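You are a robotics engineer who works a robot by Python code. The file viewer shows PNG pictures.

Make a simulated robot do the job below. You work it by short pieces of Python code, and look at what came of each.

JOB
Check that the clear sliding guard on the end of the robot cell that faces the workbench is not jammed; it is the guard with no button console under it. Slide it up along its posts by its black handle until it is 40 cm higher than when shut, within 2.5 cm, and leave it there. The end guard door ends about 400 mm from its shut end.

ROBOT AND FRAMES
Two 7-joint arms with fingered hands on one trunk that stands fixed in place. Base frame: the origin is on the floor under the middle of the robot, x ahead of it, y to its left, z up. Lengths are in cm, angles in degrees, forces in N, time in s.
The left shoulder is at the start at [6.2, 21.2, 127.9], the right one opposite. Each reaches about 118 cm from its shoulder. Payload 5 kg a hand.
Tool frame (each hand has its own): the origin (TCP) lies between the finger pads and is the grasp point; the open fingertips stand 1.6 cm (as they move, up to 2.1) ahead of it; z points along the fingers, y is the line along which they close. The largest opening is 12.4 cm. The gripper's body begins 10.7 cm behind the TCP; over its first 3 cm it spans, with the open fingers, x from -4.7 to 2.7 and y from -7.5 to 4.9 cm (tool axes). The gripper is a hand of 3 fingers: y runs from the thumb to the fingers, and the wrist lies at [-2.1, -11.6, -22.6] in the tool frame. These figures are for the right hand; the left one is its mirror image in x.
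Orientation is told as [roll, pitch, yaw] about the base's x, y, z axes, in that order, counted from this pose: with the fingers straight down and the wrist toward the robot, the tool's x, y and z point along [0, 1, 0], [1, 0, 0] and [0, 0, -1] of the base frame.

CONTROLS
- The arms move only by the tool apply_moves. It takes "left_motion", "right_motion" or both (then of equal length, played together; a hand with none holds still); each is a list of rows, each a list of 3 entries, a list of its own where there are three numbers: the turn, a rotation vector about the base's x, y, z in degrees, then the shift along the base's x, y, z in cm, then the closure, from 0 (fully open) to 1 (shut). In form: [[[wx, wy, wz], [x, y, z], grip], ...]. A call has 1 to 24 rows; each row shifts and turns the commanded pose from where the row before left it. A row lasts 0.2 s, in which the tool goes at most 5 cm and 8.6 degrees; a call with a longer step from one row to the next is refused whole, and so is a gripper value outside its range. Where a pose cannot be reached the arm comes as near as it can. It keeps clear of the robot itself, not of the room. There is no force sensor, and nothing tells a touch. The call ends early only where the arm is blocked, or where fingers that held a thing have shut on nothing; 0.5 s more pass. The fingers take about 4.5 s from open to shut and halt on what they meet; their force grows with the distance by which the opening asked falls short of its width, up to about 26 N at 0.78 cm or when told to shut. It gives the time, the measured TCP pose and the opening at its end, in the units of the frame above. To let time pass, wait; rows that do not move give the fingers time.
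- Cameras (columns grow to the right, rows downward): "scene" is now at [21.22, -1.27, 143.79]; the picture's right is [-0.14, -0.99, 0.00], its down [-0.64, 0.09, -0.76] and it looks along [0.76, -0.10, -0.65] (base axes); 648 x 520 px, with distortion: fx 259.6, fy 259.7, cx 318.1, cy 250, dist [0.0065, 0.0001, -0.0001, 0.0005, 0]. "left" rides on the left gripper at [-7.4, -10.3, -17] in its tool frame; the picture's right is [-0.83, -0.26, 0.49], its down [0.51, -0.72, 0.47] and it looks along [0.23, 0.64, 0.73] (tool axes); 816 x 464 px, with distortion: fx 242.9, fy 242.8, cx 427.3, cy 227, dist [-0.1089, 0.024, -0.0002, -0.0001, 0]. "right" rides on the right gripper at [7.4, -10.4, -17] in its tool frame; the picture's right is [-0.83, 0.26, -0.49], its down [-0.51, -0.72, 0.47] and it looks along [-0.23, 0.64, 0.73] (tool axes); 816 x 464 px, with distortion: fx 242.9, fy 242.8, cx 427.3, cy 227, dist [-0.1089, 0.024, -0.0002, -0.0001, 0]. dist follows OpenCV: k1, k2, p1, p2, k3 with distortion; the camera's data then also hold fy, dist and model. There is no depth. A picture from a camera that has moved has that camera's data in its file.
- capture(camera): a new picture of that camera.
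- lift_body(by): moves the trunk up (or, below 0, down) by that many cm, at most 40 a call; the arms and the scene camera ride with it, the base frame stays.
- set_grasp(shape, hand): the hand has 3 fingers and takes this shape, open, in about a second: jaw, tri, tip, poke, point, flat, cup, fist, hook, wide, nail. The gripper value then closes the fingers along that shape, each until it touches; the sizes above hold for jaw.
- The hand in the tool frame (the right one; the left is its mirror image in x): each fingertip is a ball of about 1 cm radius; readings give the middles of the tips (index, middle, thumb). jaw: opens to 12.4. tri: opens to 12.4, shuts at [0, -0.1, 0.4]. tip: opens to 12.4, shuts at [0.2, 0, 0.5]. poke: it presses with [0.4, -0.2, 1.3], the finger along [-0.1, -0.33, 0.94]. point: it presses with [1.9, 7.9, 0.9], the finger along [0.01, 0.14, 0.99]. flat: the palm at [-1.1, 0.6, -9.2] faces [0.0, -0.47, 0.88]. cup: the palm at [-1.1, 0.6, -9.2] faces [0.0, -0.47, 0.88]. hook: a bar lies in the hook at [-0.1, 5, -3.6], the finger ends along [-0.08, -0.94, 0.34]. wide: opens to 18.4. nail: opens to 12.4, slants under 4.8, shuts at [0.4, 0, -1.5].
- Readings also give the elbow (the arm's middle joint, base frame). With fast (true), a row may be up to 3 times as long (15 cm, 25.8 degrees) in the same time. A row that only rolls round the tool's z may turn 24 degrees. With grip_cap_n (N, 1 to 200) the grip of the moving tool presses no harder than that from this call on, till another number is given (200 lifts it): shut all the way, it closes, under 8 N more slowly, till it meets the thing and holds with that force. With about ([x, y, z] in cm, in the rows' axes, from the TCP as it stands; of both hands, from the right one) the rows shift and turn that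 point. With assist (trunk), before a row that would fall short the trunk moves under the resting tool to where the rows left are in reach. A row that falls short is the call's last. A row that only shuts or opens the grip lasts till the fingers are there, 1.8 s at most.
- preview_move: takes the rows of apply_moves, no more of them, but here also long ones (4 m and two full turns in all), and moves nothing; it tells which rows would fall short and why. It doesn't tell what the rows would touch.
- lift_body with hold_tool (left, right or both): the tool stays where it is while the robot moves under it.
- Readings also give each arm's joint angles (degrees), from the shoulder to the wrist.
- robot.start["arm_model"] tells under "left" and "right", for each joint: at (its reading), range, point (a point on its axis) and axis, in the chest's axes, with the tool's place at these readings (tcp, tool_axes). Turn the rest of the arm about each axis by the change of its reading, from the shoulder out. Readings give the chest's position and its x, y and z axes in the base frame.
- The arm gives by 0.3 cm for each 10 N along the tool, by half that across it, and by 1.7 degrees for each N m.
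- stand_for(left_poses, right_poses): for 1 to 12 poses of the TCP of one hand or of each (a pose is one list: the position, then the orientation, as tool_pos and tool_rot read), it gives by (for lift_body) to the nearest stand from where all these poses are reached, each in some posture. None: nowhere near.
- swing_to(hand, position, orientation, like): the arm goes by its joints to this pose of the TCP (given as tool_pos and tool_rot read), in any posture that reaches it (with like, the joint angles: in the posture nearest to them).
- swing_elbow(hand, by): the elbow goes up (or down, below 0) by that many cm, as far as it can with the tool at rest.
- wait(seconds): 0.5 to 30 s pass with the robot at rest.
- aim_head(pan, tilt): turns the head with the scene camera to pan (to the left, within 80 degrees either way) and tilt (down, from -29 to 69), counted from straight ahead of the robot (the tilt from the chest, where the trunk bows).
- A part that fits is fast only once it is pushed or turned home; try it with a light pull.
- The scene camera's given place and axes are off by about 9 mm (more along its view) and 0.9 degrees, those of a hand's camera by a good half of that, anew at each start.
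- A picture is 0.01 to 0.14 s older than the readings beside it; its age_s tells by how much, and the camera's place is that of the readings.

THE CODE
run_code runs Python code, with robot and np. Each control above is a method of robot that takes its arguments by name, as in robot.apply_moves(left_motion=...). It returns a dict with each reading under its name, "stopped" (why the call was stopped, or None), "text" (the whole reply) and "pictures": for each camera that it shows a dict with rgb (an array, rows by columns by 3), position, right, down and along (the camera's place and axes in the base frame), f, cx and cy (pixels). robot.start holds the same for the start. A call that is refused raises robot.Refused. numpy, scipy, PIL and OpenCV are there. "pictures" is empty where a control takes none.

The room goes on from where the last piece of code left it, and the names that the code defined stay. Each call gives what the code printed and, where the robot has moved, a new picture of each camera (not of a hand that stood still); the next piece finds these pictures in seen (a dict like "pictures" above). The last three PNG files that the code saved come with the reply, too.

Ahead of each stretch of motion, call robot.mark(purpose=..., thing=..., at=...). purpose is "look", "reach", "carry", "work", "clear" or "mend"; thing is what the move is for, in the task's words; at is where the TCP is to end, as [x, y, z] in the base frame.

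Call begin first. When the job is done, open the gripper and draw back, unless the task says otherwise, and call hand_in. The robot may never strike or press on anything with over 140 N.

Request:
begin()

```text
The code runs in /workdir/runs/start0.
clock: 0.0
left_tool_pos: [63.35, 27.59, 150.58]
left_tool_rot: [0.0, 0.0, 0.0]
left_opening: 12.38
left_shape: jaw
left_fingertips: [[-0.85, 7.14, 0.44], [1.54, 7.17, 0.55], [0.02, -7.21, 0.15]]
left_joint angles: [130.0, 48.6, -50.6, 99.7, 79.7, -115.2, 44.2]
left_elbow: [37.92, 55.18, 139.5]
right_tool_pos: [55.56, -22.68, 151.58]
right_tool_rot: [0.1, 0.0, -0.1]
right_opening: 12.36
right_shape: jaw
right_fingertips: [[0.95, 7.17, 0.43], [-1.63, 7.23, 0.56], [-0.06, -7.23, 0.14]]
right_joint angles: [19.4, 135.7, 42.3, 108.2, 119.5, -72.9, 45.0]
right_elbow: [11.52, -52.86, 163.71]
trunk travel left (down, up): [-47.0, 9.3]
chest position: [4.41, 0.0, 128.63]
chest axes: [[0.9171, 0.0004, -0.3988], [-0.0004, 1.0, 0.0], [0.3988, 0.0002, 0.9171]]
head pan, tilt: [-7.8, 40.4]
at 0 s; pictures: scene, right, left
```

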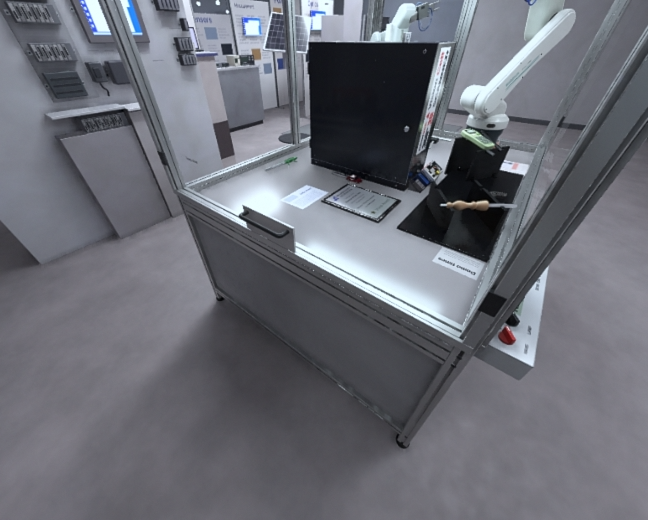

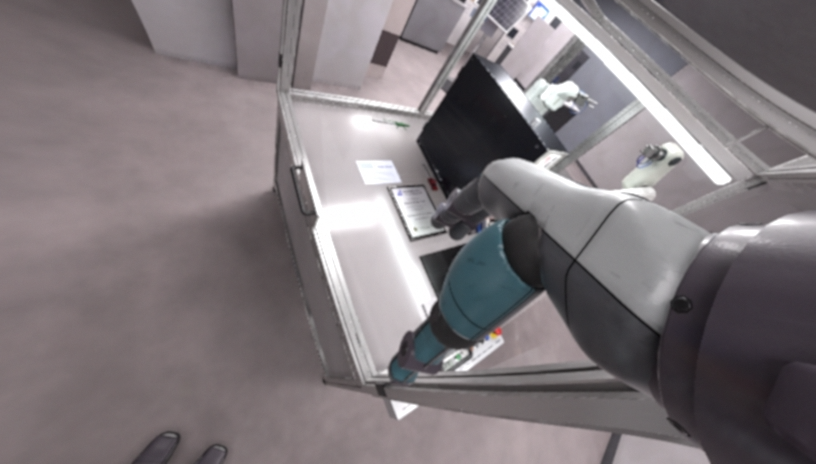

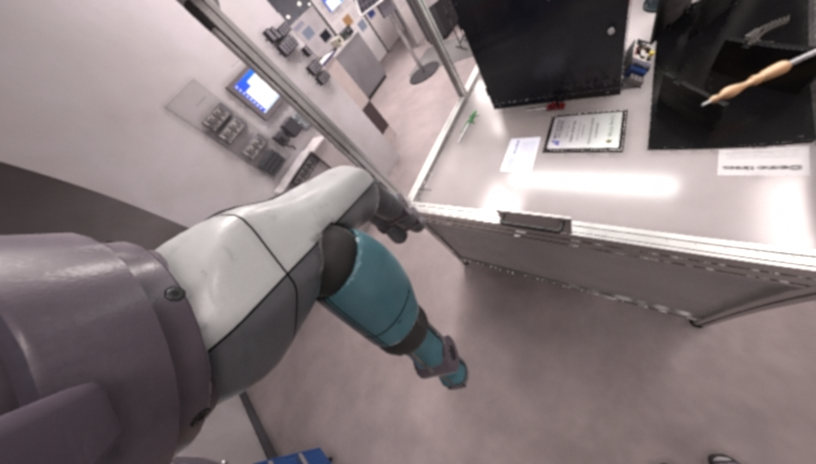

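```python
import numpy as np, cv2
from PIL import Image
S=robot.start
print(S.keys())
for k,p in S['pictures'].items():
    print(k,{a:(b if a!='rgb' else b.shape) for a,b in p.items()})
print(S['arm_model'])
def crop(p,box,scale,name):
    im=Image.fromarray(p['rgb']).crop(box)
    im=im.resize((im.width*scale,im.height*scale),Image.BICUBIC); im.save(name)
P0=S['pictures']
crop(P0['scene'],(220,185,320,265),10,'a.png')
crop(P0['left'],(485,190,585,250),10,'b.png')
crop(P0['right'],(265,145,345,235),10,'c.png')
```

```text
dict_keys(['stopped', 'text', 'clock', 'left_tool_pos', 'left_tool_rot', 'left_opening', 'left_shape', 'left_fingertips', 'left_joint angles', 'left_elbow', 'right_tool_pos', 'right_tool_rot', 'right_opening', 'right_shape', 'right_fingertips', 'right_joint angles', 'right_elbow', 'trunk travel left (down, up)', 'chest position', 'chest axes', 'head pan, tilt', 'pictures', 'arm_model'])
scene {'position': array([ 21.22,  -1.27, 143.79]), 'right': array([-0.135 , -0.9908,  0.    ]), 'down': array([-0.6417,  0.0874, -0.762 ]), 'along': array([ 0.755 , -0.1029, -0.6476]), 'f': 259.6, 'cx': 318.1, 'cy': 250.0, 'fy': 259.7, 'dist': array([ 0.0065,  0.0001, -0.0001,  0.0005,  0.    ]), 'model': 'radial', 'age_s': 0.046, 'rgb': (520, 648, 3)}
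right {'position': array([ 45.13, -15.28, 168.55]), 'right': array([ 0.2626, -0.8295,  0.4929]), 'down': array([-0.7207, -0.5082, -0.4715]), 'along': array([ 0.6417, -0.2315, -0.7312]), 'f': 242.9, 'cx': 427.3, 'cy': 227.0, 'fy': 242.8, 'dist': array([-1.089e-01,  2.400e-02, -2.000e-04, -1.000e-04,  0.000e+00]), 'model': 'radial', 'age_s': 0.039, 'rgb': (464, 816, 3)}
left {'position': array([ 53.14,  20.3 , 167.67]), 'right': array([-0.2614, -0.8304, -0.4919]), 'down': array([-0.7222,  0.5064, -0.4711]), 'along': array([ 0.6404,  0.2321, -0.7322]), 'f': 242.9, 'cx': 427.3, 'cy': 227.0, 'fy': 242.8, 'dist': array([-1.089e-01,  2.400e-02, -2.000e-04, -1.000e-04,  0.000e+00]), 'model': 'radial', 'age_s': 0.042, 'rgb': (464, 816, 3)}
{'left': {'at': [130.01, 48.57, -50.59, 99.69, 79.72, -115.17, 44.21], 'range': [[-66.0, 170.0], [-23.0, 147.0], [-147.0, 147.0], [2.0, 144.0], [-164.0, 164.0], [-115.0, 115.0], [-172.0, 172.0]], 'point': [[2.0, 12.79, 0.0], [2.0, 21.17, 0.0], [9.27, 31.93, 6.1], [26.37, 55.21, 23.43], [27.48, 48.65, 36.41], [25.97, 29.72, 59.67], [30.76, 29.72, 56.96]], 'axis': [[0.0, -1.0, 0.0], [-0.6429, 0.0, 0.766], [-0.5068, -0.7498, -0.4254], [0.8613, -0.42, -0.2859], [0.0502, 0.6302, -0.7748], [-0.3437, -0.7175, -0.6059], [-0.8701, 0.0005, 0.493]], 'slides': [False, False, False, False, False, False, False], 'tcp': [45.57, 27.57, 43.6], 'tool_axes': [[0.0, 1.0, -0.0011], [0.9173, 0.0004, 0.3982], [0.3982, -0.001, -0.9173]]}, 'right': {'at': [19.41, 135.68, 42.33, 108.17, 119.53, -72.95, 44.95], 'range': [[-66.0, 170.0], [-23.0, 147.0], [-147.0, 147.0], [2.0, 144.0], [-164.0, 164.0], [-115.0, 115.0], [-172.0, 172.0]], 'point': [[2.0, -12.8, 0.0], [2.0, -21.17, 0.0], [-1.41, -31.2, 9.68], [-7.44, -52.87, 34.75], [0.67, -45.17, 44.11], [18.32, -24.88, 57.47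], [23.11, -24.88, 54.76]], 'axis': [[0.0, -1.0, 0.0], [-0.9431, 0.0, -0.3324], [-0.2378, -0.6987, 0.6747], [-0.8068, 0.5289, 0.2633], [0.588, 0.6756, 0.4448], [0.3478, -0.7076, 0.6151], [0.8706, 0.0002, -0.4919]], 'slides': [False, False, False, False, False, False, False], 'tcp': [37.94, -22.74, 41.42], 'tool_axes': [[-0.0003, 1.0, 0.0], [0.9168, 0.0003, 0.3993], [0.3993, 0.0001, -0.9168]]}}
at 0 s; pictures: a.png, b.png, c.png
```

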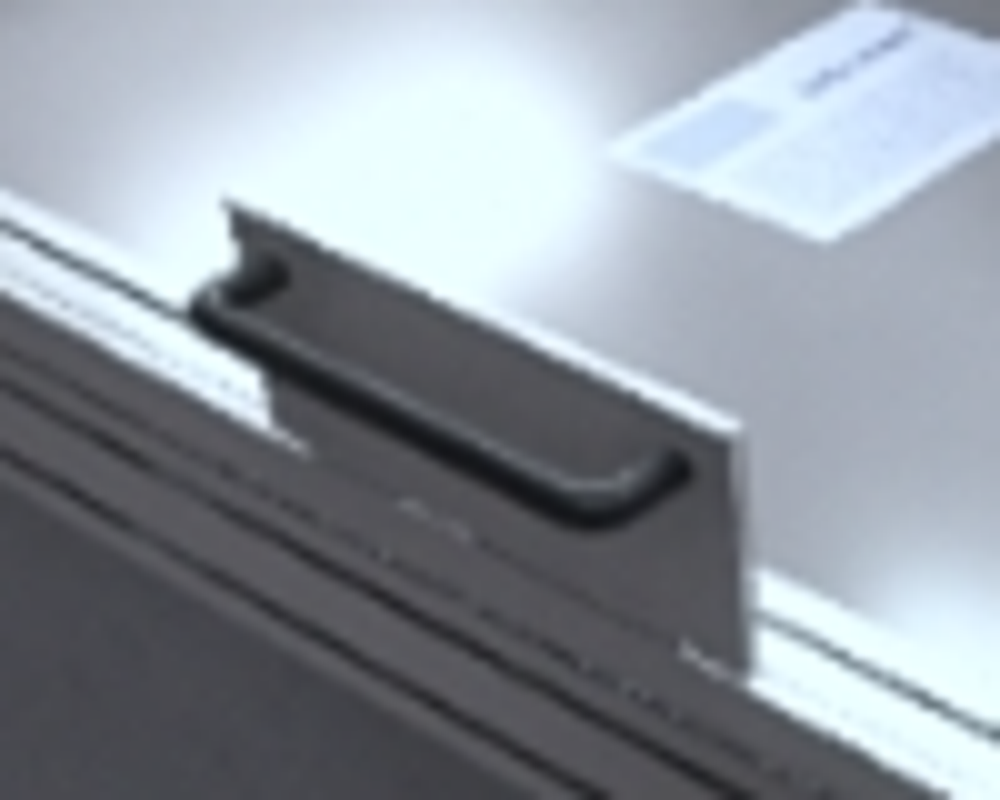

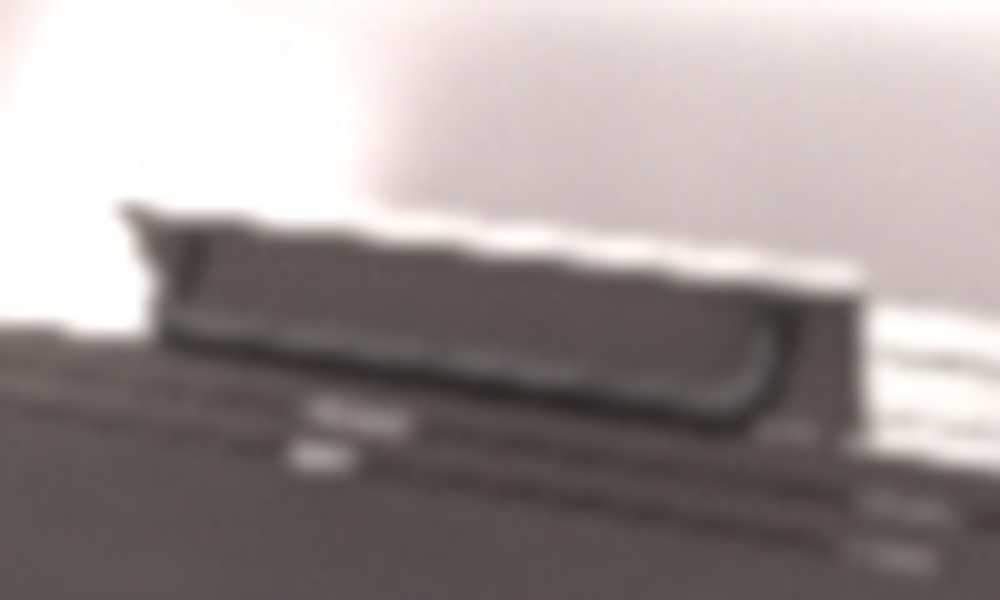

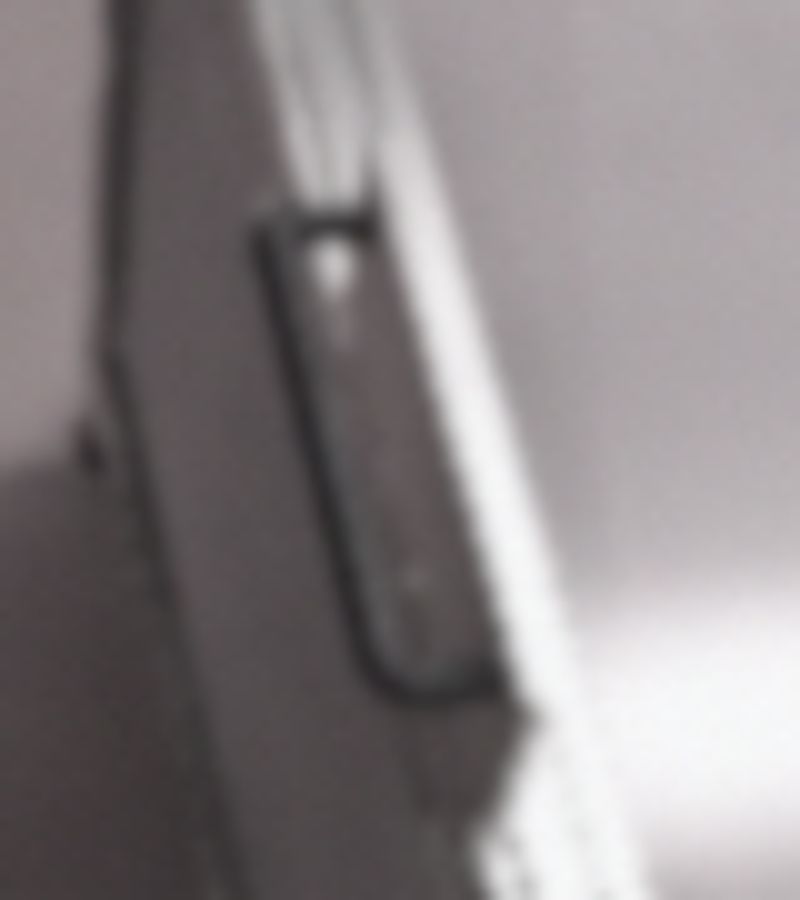

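```python
def ray(p,uv):
    K=np.array([[p['f'],0,p['cx']],[0,p.get('fy',p['f']),p['cy']],[0,0,1]])
    n=cv2.undistortPointsIter(np.array([[uv]],float),K,np.array(p['dist']),None,None,(3,100,1e-9))[0,0]
    d=n[0]*p['right']+n[1]*p['down']+p['along']
    return np.array(p['position']),d/np.linalg.norm(d)
def proj(p,X):
    X=np.atleast_2d(X).astype(float)-p['position']
    c=np.stack([X@p['right'],X@p['down'],X@p['along']],1)
    K=np.array([[p['f'],0,p['cx']],[0,p.get('fy',p['f']),p['cy']],[0,0,1]])
    return cv2.projectPoints(c,np.zeros(3),np.zeros(3),K,np.array(p['dist']))[0][:,0]
def tri(obs):
    A=np.zeros((3,3));b=np.zeros(3);rs=[]
    for p,uv in obs:
        o,d=ray(p,uv);M=np.eye(3)-np.outer(d,d);A+=M;b+=M@o;rs.append((o,M))
    X=np.linalg.solve(A,b)
    return X,[round(float(np.linalg.norm(M@(X-o))),2) for o,M in rs]
s,l,r=P0['scene'],P0['left'],P0['right']
def S_(a,b):return (s,(219.5+a/10,184.5+b/10))
def L_(a,b):return (l,(484.5+a/10,189.5+b/10))
def R_(a,b):return (r,(264.5+a/10,144.5+b/10))
pts={'plateTL':[S_(225,202),L_(120,206)],
'plateTR':[S_(730,437),L_(862,295),R_(535,715)],
'plateBR':[S_(750,680),L_(865,445),R_(475,850)],
'footR':[S_(680,465),L_(785,310),R_(495,685)],
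'footL':[S_(275,270),L_(195,240),R_(370,225)],
'barR':[S_(595,508),L_(735,405),R_(395,680)],
'barL':[S_(205,308),L_(170,325),R_(270,230)],
'legL':[(s,(219,298)),(l,(466,262)),(r,(274,189.5))],
'legR':[(s,(402,442)),(l,(697,324)),(r,(325,381))],
}
np.set_printoptions(precision=2,suppress=True)
for k,o in pts.items(): print(k,*tri(o))
crop(s,(0,0,648,520),2,'a.png');crop(l,(0,0,816,464),2,'b.png');crop(r,(0,0,816,464),2,'c.png')
```

```text
plateTL [107.15  15.86  94.59] [0.84, 0.84]
plateTR [89.18 -1.57 94.97] [0.88, 0.79, 0.42]
plateBR [89.06 -1.27 84.94] [1.13, 0.81, 0.58]
footR [90.66  0.21 93.13] [0.9, 0.69, 0.6]
footL [104.72  14.28  93.09] [0.93, 0.7, 0.43]
barR [88.99  3.05 92.81] [0.94, 0.76, 0.49]
barL [101.97  16.56  93.36] [1.03, 0.79, 0.44]
legL [146.4   52.72   0.24] [0.94, 0.77, 0.99]
legR [ 50.52 -43.42  -2.49] [1.1, 0.85, 0.94]
at 0 s; pictures: a.png, b.png, c.png
```

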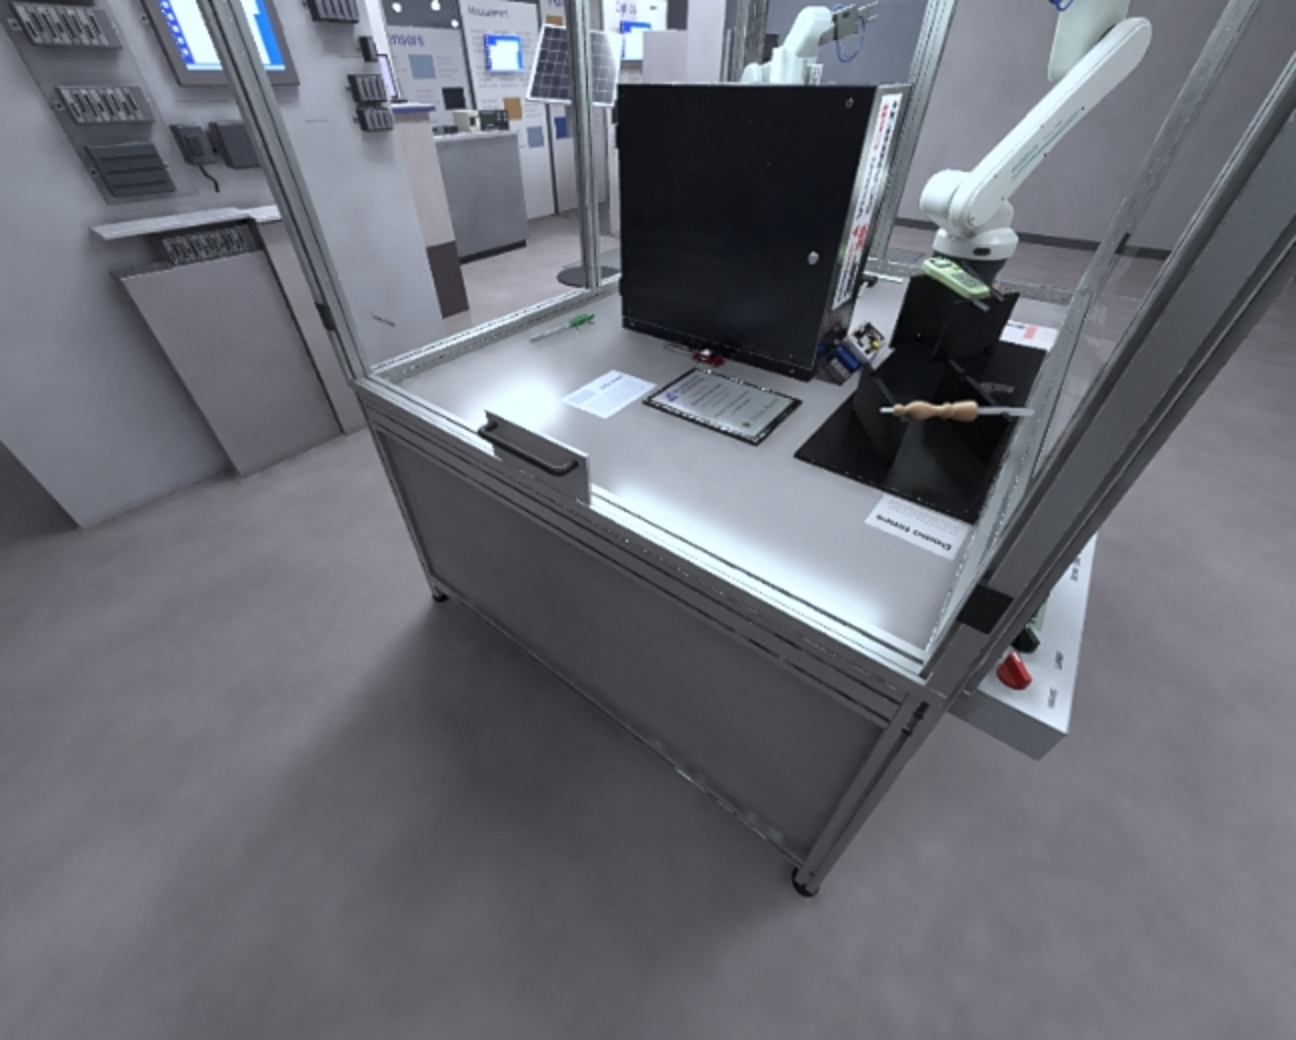

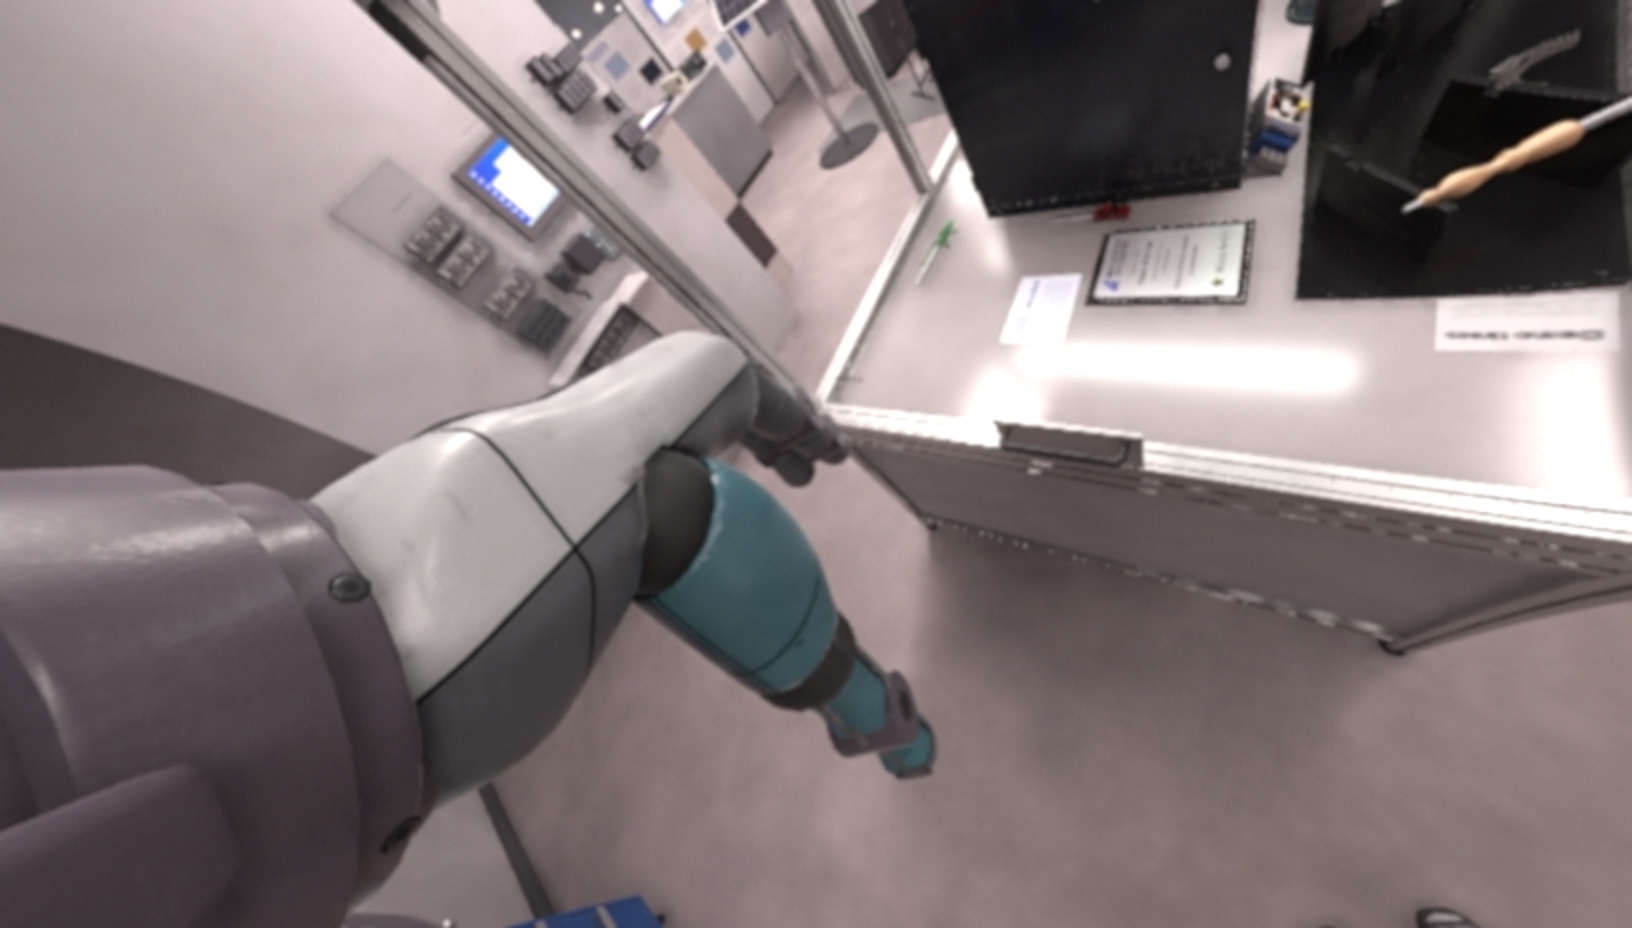

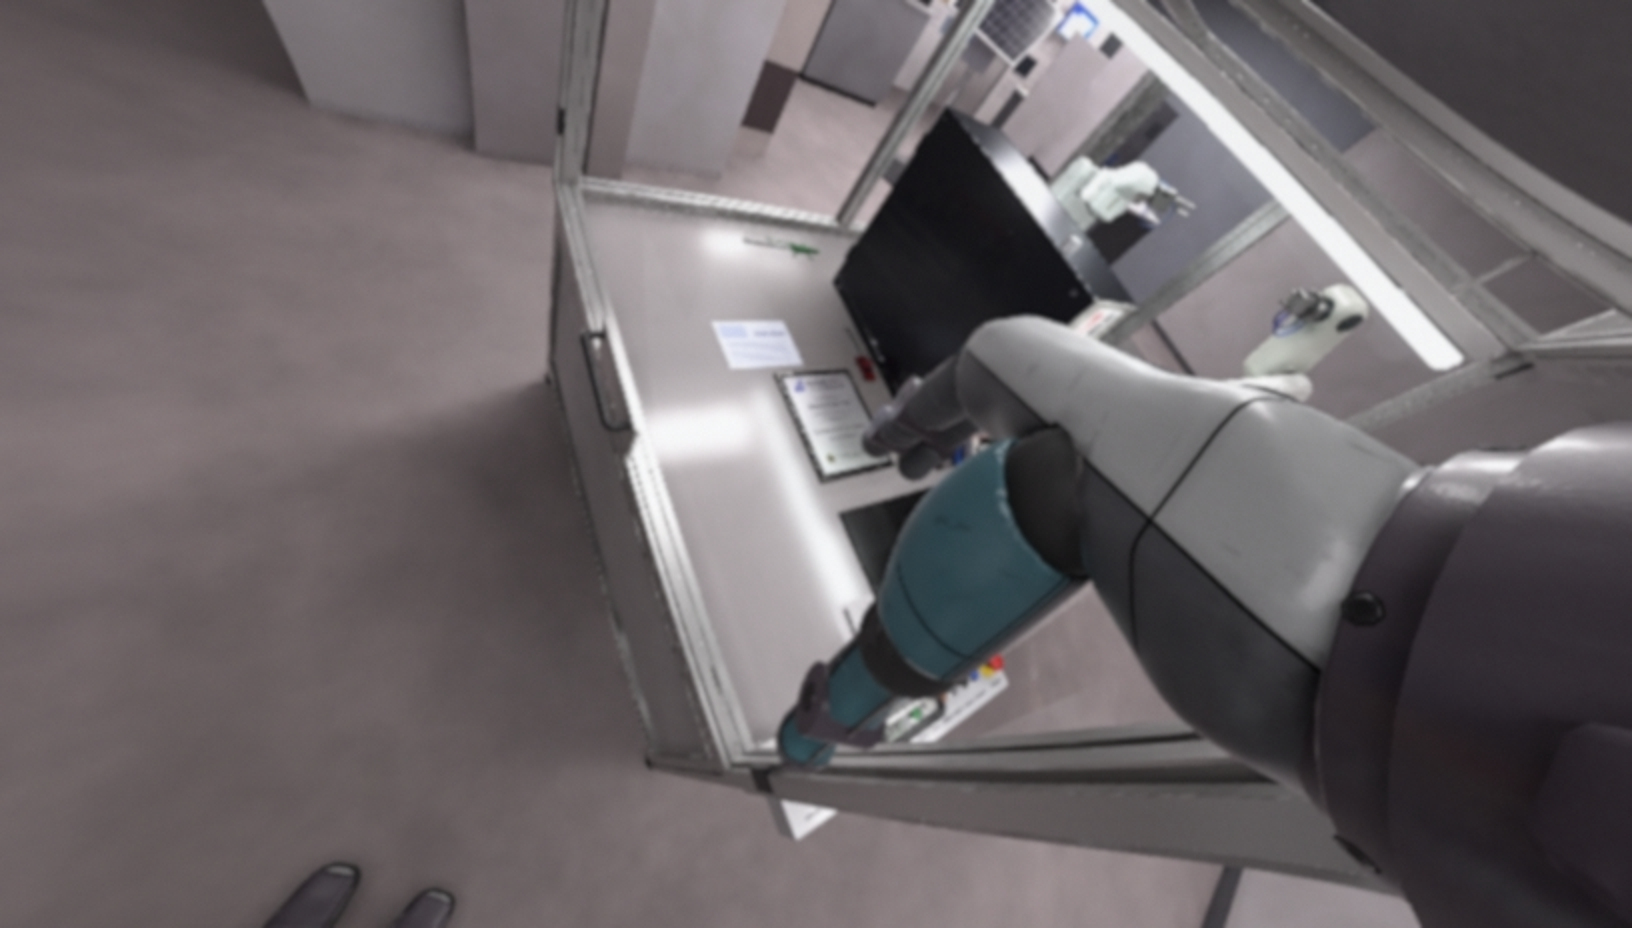

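```python
from scipy.spatial.transform import Rotation as Rot
R0=np.array([[0,1,0],[1,0,0],[0,0,-1.]]).T
def Rtool(rpy): return Rot.from_euler('xyz',rpy,degrees=True).as_matrix()@R0
for uv in [(290,455),(243,398),(270,455),(200,460)]:
    o,d=ray(l,uv); print(uv,d,'floor',o+d*(-o[2]/d[2]),'z90',o+d*((90-o[2])/d[2]))
H=np.array([95.3,9.9,93.0]); n=np.array([-1,1,0])/2**.5; t=np.array([1,1,0])/2**.5
p0=np.array(S['left_tool_pos'])
for pitch in (-90,-80,-70):
    rpy=[0,pitch,-45]
    print(pitch,robot.stand_for(left_poses=[list(H)+rpy,list(H+[0,0,40])+rpy,list(H+12*n)+rpy])['text'])
    rv=Rot.from_matrix(Rtool(rpy)@Rtool(S['left_tool_rot']).T).as_rotvec(degrees=True)
    rows=[[list(rv),list(H+15*n-p0),0.5],[[0,0,0],list(-15*n),0.5],[[0,0,0],[0,0,40],0.5],[[0,0,0],list(15*n),0.5]]
    print(robot.preview_move(left_motion=rows)['text'])
crop(s,(420,250,560,400),7,'a.png');crop(s,(140,130,240,230),9,'b.png');crop(r,(480,0,816,260),4,'c.png')
```

```text
(290, 455) [ 0.03  0.82 -0.58] floor [ 61.17 256.9   -0.  ] z90 [ 56.86 129.9   90.  ]
(243, 398) [ 0.19  0.87 -0.45] floor [125.07 345.66   0.  ] z90 [ 86.46 171.02  90.  ]
(270, 455) [ 0.04  0.84 -0.53] floor [ 65.65 284.97   0.  ] z90 [ 58.93 142.9   90.  ]
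(200, 460) [ 0.07  0.92 -0.4 ] floor [ 82.87 408.26   0.  ] z90 [ 66.91 200.02  90.  ]
-90 by: -30.0
every row is in reach
left fingertips at the last pose, as now bent (base frame): [[84.5, 19.6, 140.1], [86.3, 21.3, 140.1], [85.0, 20.3, 125.8]]
-80 by: -20.0
every row is in reach
left fingertips at the last pose, as now bent (base frame): [[85.4, 18.7, 139.9], [87.2, 20.4, 139.9], [84.1, 21.2, 125.8]]
-70 by: -20.0
every row is in reach
left fingertips at the last pose, as now bent (base frame): [[86.2, 17.9, 139.5], [88.0, 19.6, 139.5], [83.2, 22.1, 126.1]]
at 0 s; pictures: scene, a.png, b.png, c.png
```

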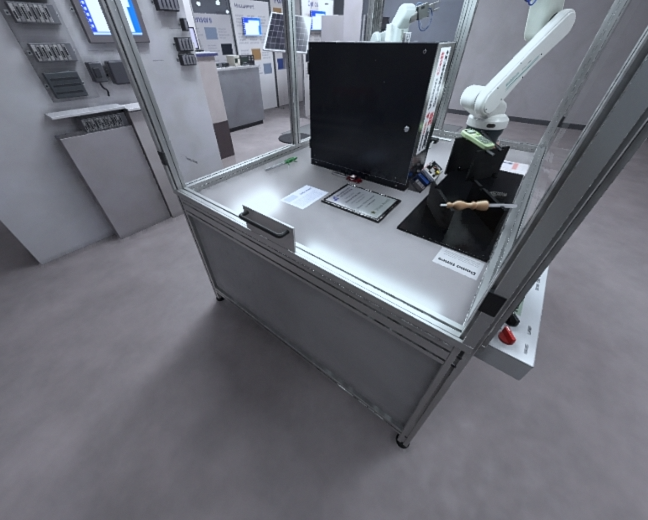

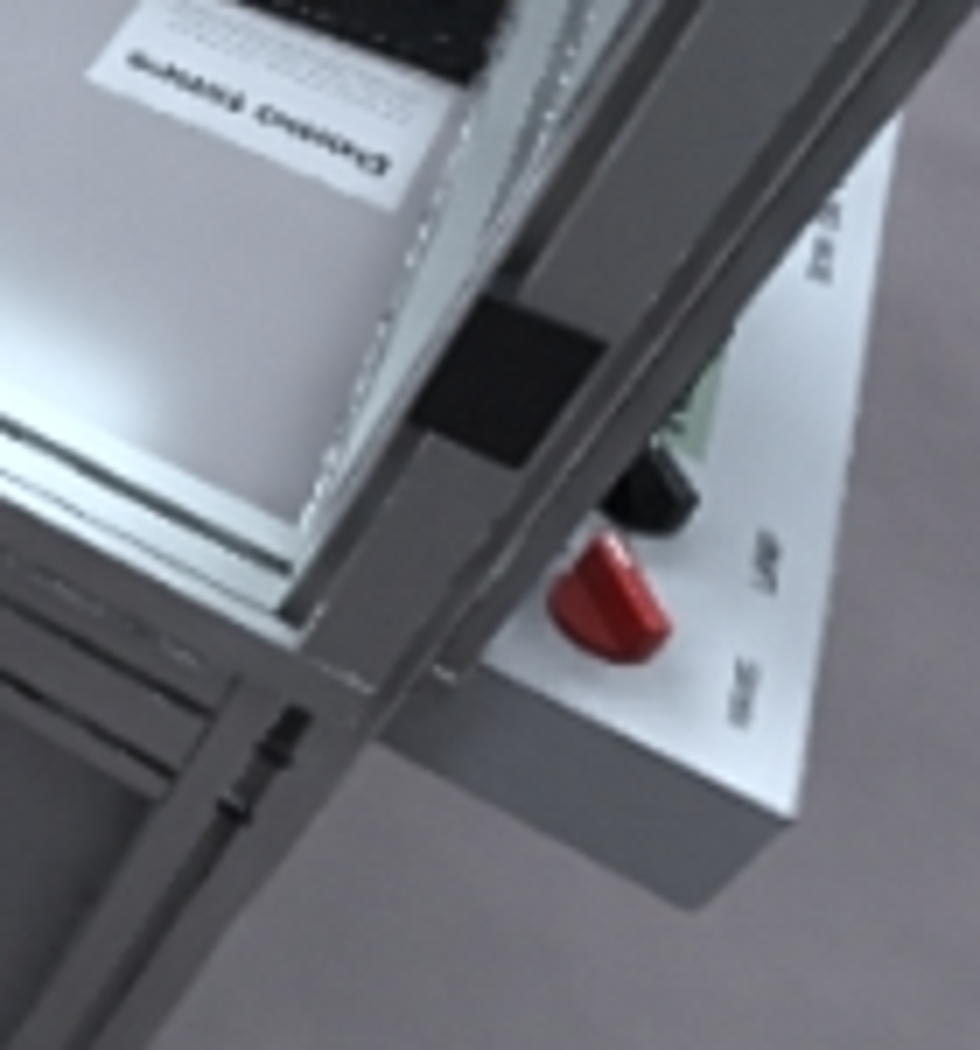

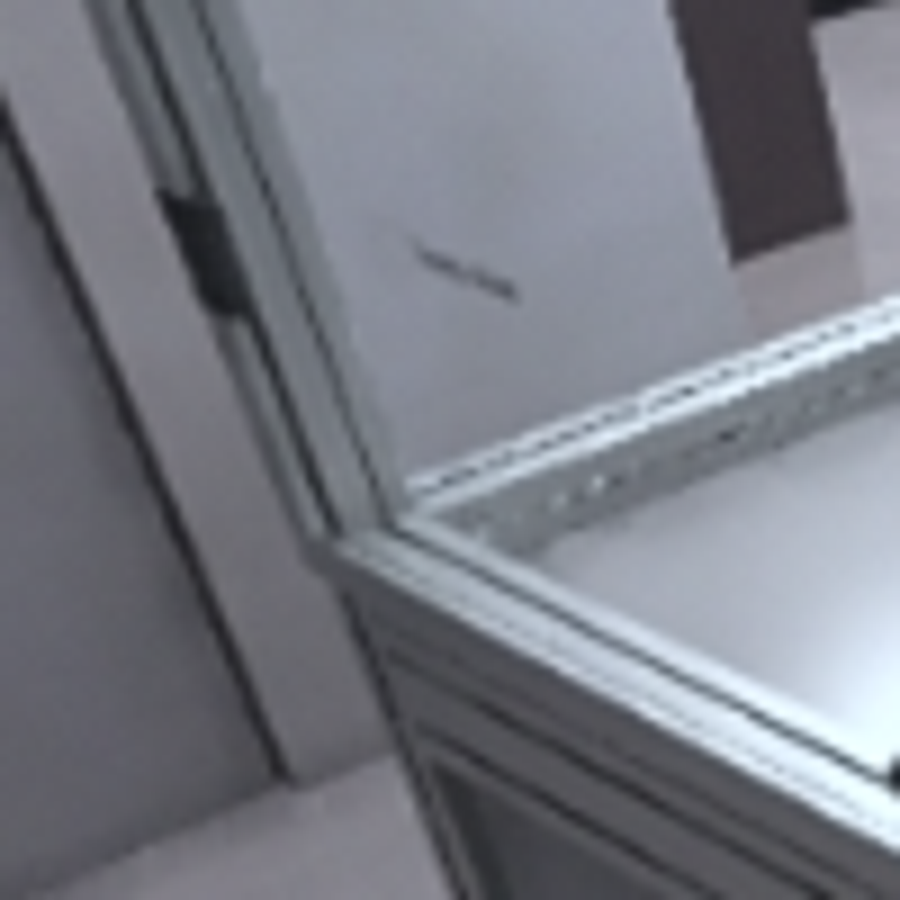

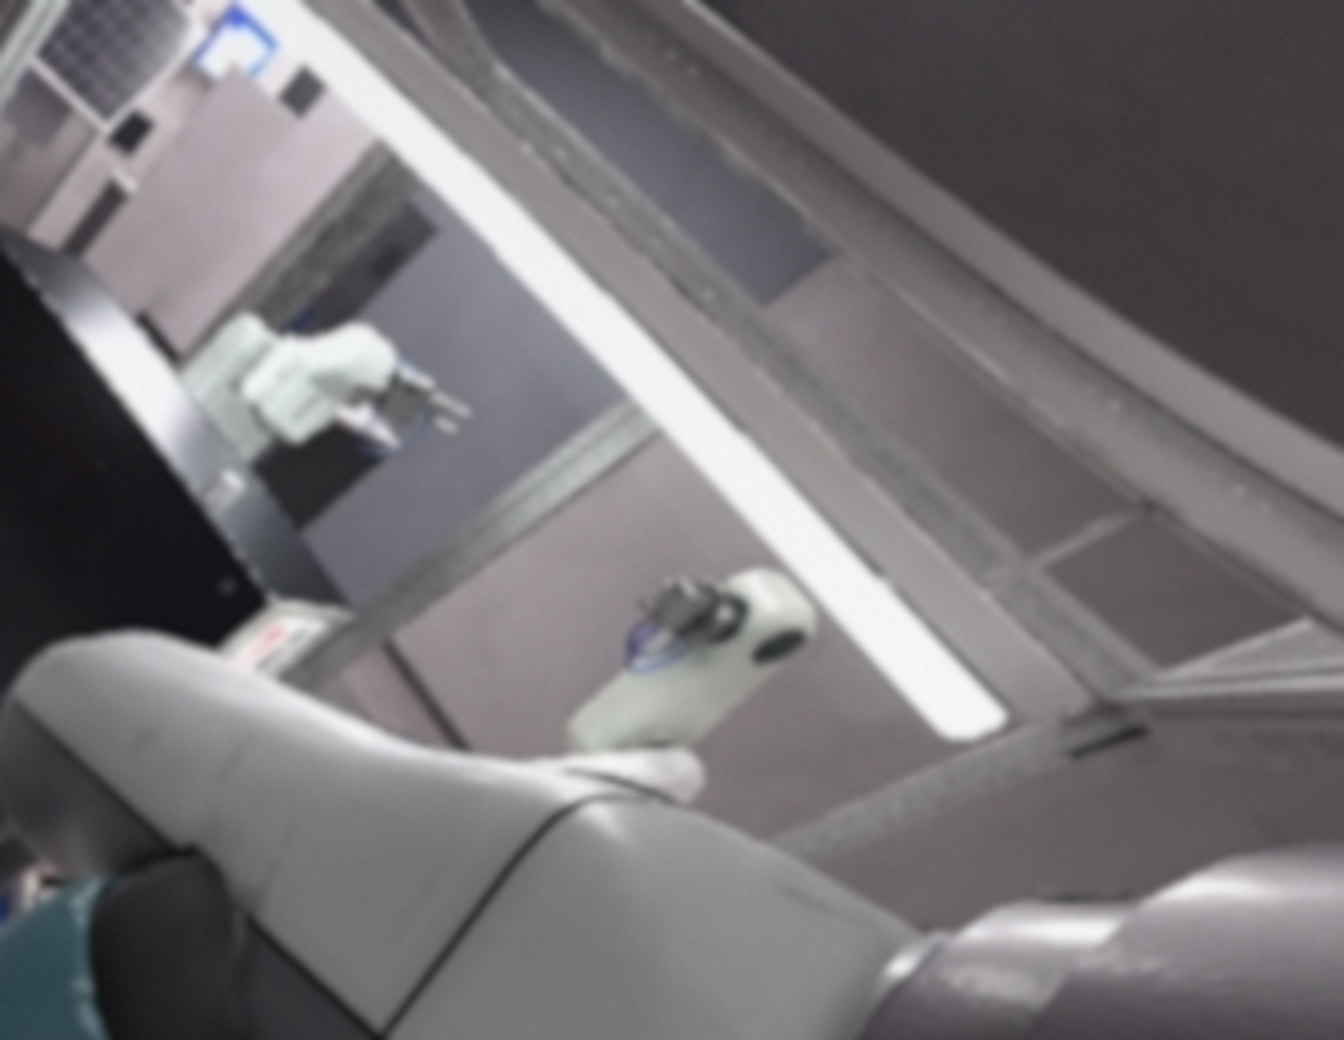

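```python
AM=S['arm_model']
def fk(side,q,st=S):
    m=AM[side];Rm=np.eye(3);tm=np.zeros(3);pts=[]
    for i in range(7):
        a=np.array(m['axis'][i]);a/=np.linalg.norm(a);p=np.array(m['point'][i])
        pts.append(Rm@p+tm)
        Ri=Rot.from_rotvec(a*np.radians(q[i]-m['at'][i])).as_matrix()
        tm=Rm@(p-Ri@p)+tm;Rm=Rm@Ri
    C=np.array(st['chest axes']).T;c=np.array(st['chest position'])
    return C@(Rm@np.array(m['tcp'])+tm)+c, C@Rm@np.array(m['tool_axes']).T,[C@p+c for p in pts]
from scipy.optimize import least_squares
def ik(side,P,Rt,q0,w=0.003):
    rg=np.array(AM[side]['range']);mid=rg.mean(1);h=(rg[:,1]-rg[:,0])/2
    q0=np.clip(q0,rg[:,0]+.01,rg[:,1]-.01)
    def f(q):
        p,R,_=fk(side,q)
        return np.r_[p-P,Rot.from_matrix(R@Rt.T).as_rotvec(degrees=True)*.5,w*(q-q0),0.1*((q-mid)/h)**3]
    o=least_squares(f,q0,bounds=(rg[:,0],rg[:,1]));return o.x,np.linalg.norm(o.fun[:6])
q0=np.array(S['left_joint angles'])
p,R,pp=fk('left',q0);print(p,pp)
for e in (2,10,20,30,40,50,60):
    q=q0.copy();q[3]=e;pp=fk('left',q)[2];print(e,np.linalg.norm(pp[5]-pp[1]))
for rpy in ([0,-90,-45],[0,-80,-45],[0,-75,-45],[0,-80,-38],[0,-70,-45]):
    Rt=Rtool(rpy);q=q0.copy()
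    rv=Rot.from_matrix(Rt@R0.T).as_rotvec()
    for a in np.linspace(0,1,12)[1:]:
        q,e=ik('left',p0+a*(H+15*n-p0),Rot.from_rotvec(a*rv).as_matrix()@R0,q)
    print(rpy)
    for P in (H+15*n,H,H+[0,0,20],H+[0,0,40],H+[0,0,40]+15*n):
        q,e=ik('left',P,Rt,q);pp=fk('left',q)[2];print('  ',q.round(0),round(e,2),pp[3].round(0),np.linalg.norm(pp[5]-pp[1]).round(1))
```

```text
[ 63.58  27.64 150.42] [array([  6.24,  12.79, 127.83]), array([  6.24,  21.17, 127.83]), array([ 15.33,  31.94, 130.52]), array([ 37.9 ,  55.24, 139.59]), array([ 44.1 ,  48.69, 151.05]), array([ 52.02,  29.76, 172.98]), array([ 55.33,  29.77, 168.58])]
2 92.1197232259748
10 92.28426680419516
20 91.85876854029712
30 90.73523571459852
40 88.92225148215095
50 86.43368174129276
60 83.28857689417435
[0, -90, -45]
   [ 48.  28. -25.  67.   0.  56.  45.] 0.0 [27. 43. 90.] 80.8
   [ 63.  15. -30.  44.  -3.  60.  42.] 0.0 [39. 32. 94.] 88.1
   [ 65.  23. -30.  70.  -1.  37.  50.] 0.0 [38. 39. 97.] 79.4
   [ 78.  29. -34.  80.   1.  21.  59.] 0.0 [ 43.  43. 105.] 75.2
   [ 66.  44. -26.  97.   5.  19.  62.] 0.0 [ 33.  53. 104.] 66.5
[0, -80, -45]
   [ 51.  37. -35.  74.   8.  45.  43.] 0.0 [27. 49. 94.] 77.9
   [ 64.  23. -41.  55.   4.  46.  42.] 0.0 [37. 38. 95.] 85.1
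   [ 70.  32. -42.  76.   6.  26.  50.] 0.0 [ 39.  44. 101.] 77.1
   [ 87.  38. -48.  83.   9.  14.  60.] 0.0 [ 42.  48. 112.] 73.9
   [ 76.  54. -40.  99.  14.  14.  62.] 0.0 [ 32.  58. 112.] 65.4
[0, -75, -45]
   [ 53.  42. -42.  77.  13.  40.  41.] 0.0 [27. 51. 97.] 76.5
   [ 66.  27. -48.  59.   9.  40.  42.] 0.0 [38. 41. 97.] 83.7
   [ 75.  36. -49.  78.  11.  22.  50.] 0.0 [ 39.  47. 104.] 76.2
   [ 93.  41. -57.  84.  15.  11.  60.] 0.0 [ 42.  51. 116.] 73.5
   [ 84.  58. -50.  99.  19.  12.  62.] 0.0 [ 31.  60. 116.] 65.1
[0, -80, -38]
   [ 43.  30. -21.  79.  -6.  38.  47.] 0.0 [23. 44. 89.] 75.7
   [ 57.  18. -26.  61. -10.  39.  43.] 0.0 [34. 34. 91.] 83.1
   [ 64.  27. -31.  81.  -7.  18.  53.] 0.0 [37. 41. 97.] 74.9
   [ 81.  35. -41.  87.  -1.   4.  62.] 0.0 [ 42.  47. 108.] 71.5
   [ 70.  50. -32. 103.   3.   4.  66.] 0.0 [ 31.  57. 108.] 62.8
[0, -70, -45]
   [ 58.  46. -50.  80.  18.  35.  39.] 0.0 [ 28.  54. 100.] 75.2
   [ 69.  31. -55.  62.  15.  35.  40.] 0.0 [ 38.  43. 100.] 82.5
   [ 80.  40. -57.  79.  17.  18.  49.] 0.0 [ 40.  49. 108.] 75.4
   [101.  44. -68.  84.  21.   9.  61.] 0.0 [ 42.  52. 121.] 73.3
   [ 95.  62. -63. 100.  24.  11.  62.] 0.0 [ 31.  62. 121.] 64.9
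at 0 s; pictures: none, as the robot has not moved
```

```python
def prof(N,ramp=3):
    w=np.array([min(1,(i+1)/(ramp+1),(N-i)/(ramp+1)) for i in range(N)]);return w/w.sum()
def mk(rv,d,g0,g1,N,ramp=3):
    w=prof(N,ramp);c=np.cumsum(w)
    return [[[float(x) for x in np.array(rv)*a],[float(x) for x in np.array(d)*a],float(np.clip(g0+(g1-g0)*b,0,1))] for a,b in zip(w,c)]
dR=np.array([-9,4,0.])
rowsR=mk([0,0,0],dR,0,0,4,1)
RPY=[0,-83,-45];Rt=Rtool(RPY)
pre=H+13*n+[0,0,1]
rv=Rot.from_matrix(Rt@Rtool(S['left_tool_rot']).T).as_rotvec(degrees=True)
rows=mk(rv,pre-p0,0,0.45,17)
a=robot.preview_move(right_motion=rowsR)['text'];b=robot.preview_move(left_motion=rows)['text'];print(a,b)
if 'every row is in reach' in a and 'every row is in reach' in b:
    robot.mark(purpose='clear',thing='clear sliding guard',at=[float(x) for x in np.array(S['right_tool_pos'])+dR])
    o=robot.apply_moves(right_motion=rowsR);print(o['stopped'])
    robot.mark(purpose='reach',thing='black handle of the sliding guard',at=[float(x) for x in H])
    o1=robot.apply_moves(left_motion=rows);print(o1['text'])
```

```text
every row is in reach
right fingertips at the last pose, as now bent (base frame): [[53.7, -17.8, 151.2], [53.8, -20.3, 151.1], [39.4, -18.7, 151.4]] every row is in reach
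left fingertips at the last pose, as now bent (base frame): [[86.6, 17.5, 101.0], [88.4, 19.2, 101.0], [85.8, 19.5, 86.8]]
None
clock: 5.4
left_tool_pos: [86.24, 19.2, 93.98]
left_tool_rot: [-0.2, -83.5, -44.7]
left_opening: 6.78
left_shape: jaw
left_fingertips: [[-0.79, 4.31, 0.46], [1.53, 4.41, 0.5], [-0.02, -4.43, 0.43]]
left_joint angles: [47.3, 24.6, -16.4, 70.2, -17.7, 49.0, 57.1]
left_elbow: [26.84, 40.22, 89.03]
right_tool_pos: [46.7, -18.72, 151.53]
right_tool_rot: [0.1, 0.0, -0.1]
right_opening: 12.36
right_shape: jaw
right_fingertips: [[0.95, 7.17, 0.43], [-1.63, 7.23, 0.56], [-0.06, -7.23, 0.14]]
right_joint angles: [27.1, 135.1, 44.7, 116.8, 123.7, -75.7, 51.9]
right_elbow: [6.36, -53.08, 163.39]
left joints allow a turn about the tool's z of: [230.0, -240.0]
trunk travel left (down, up): [-47.0, 9.3]
chest position: [4.43, -0.02, 128.61]
chest axes: [[0.9168, 0.0, -0.3993], [0.0001, 1.0, 0.0001], [0.3993, -0.0002, 0.9168]]
head pan, tilt: [-7.8, 40.4]
at 5 s; pictures: scene, right, left
```

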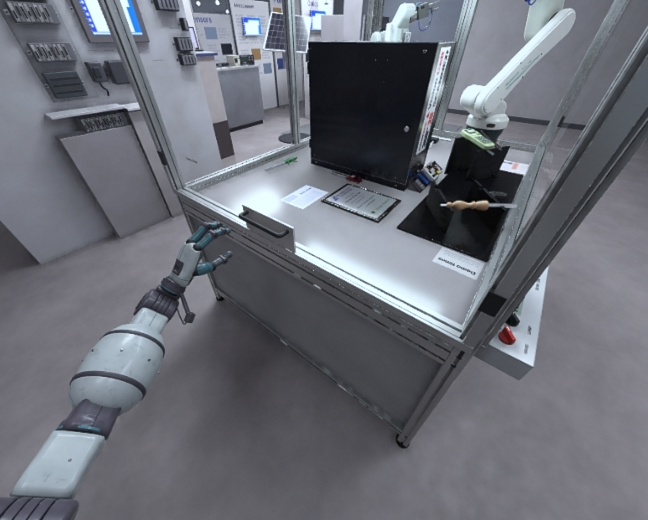

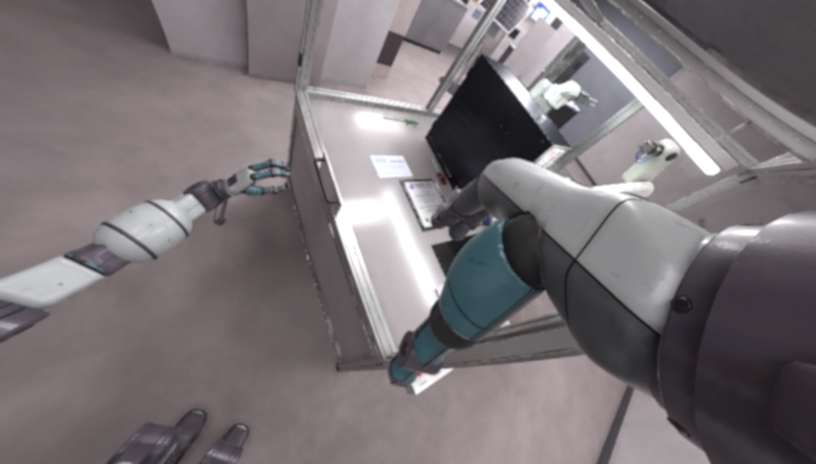

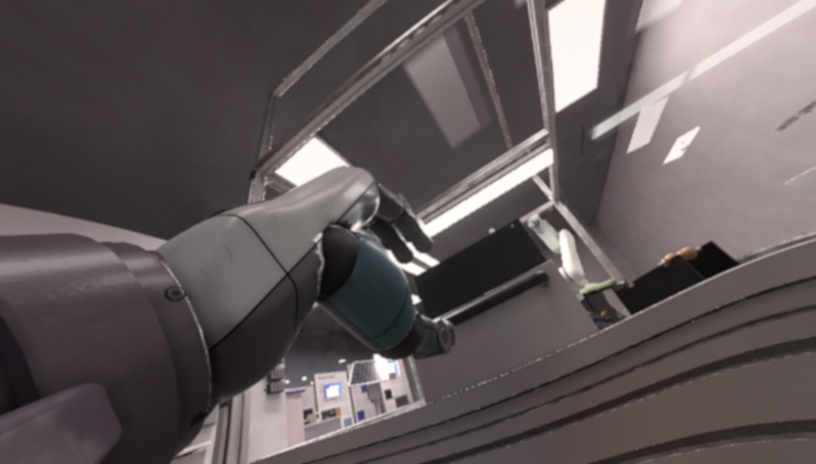

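```python
P1=dict(seen);s1,l1,r1=P1['scene'],P1['left'],P1['right']
def cropg(p,box,scale,name,g=0.6,marks=[]):
    a=(255*(p['rgb']/255.)**g).astype(np.uint8)
    im=Image.fromarray(a).crop(box);im=np.array(im.resize((im.width*scale,im.height*scale),Image.BICUBIC))
    for X in marks:
        u,v=proj(p,X)[0];cv2.circle(im,(int((u+.5-box[0])*scale),int((v+.5-box[1])*scale)),3,(255,0,0),-1)
    Image.fromarray(im).save(name)
def tips(o): return [np.array(o['left_tool_pos'])+Rtool(o['left_tool_rot'])@np.array(x) for x in o['left_fingertips']]
X={k:tri(o)[0] for k,o in pts.items()}
m=list(X.values())[:7]+tips(o1)
cropg(l1,(370,200,630,420),5,'a.png',0.6,m)
cropg(s1,(175,190,305,290),10,'b.png',0.8,m)
cropg(r1,(235,140,355,230),10,'c.png',0.8,m)
print(l1['position'],r1['position'],s1['position'],tips(o1))
```

```text
[68.21 26.87 85.72] [ 36.24 -11.26 168.32] [ 21.25  -1.3  143.76] [array([86.35, 17.97, 98.21]), array([88.03, 19.58, 98.3 ]), array([86.17, 19.24, 89.53])]
at 5 s; pictures: a.png, b.png, c.png
```

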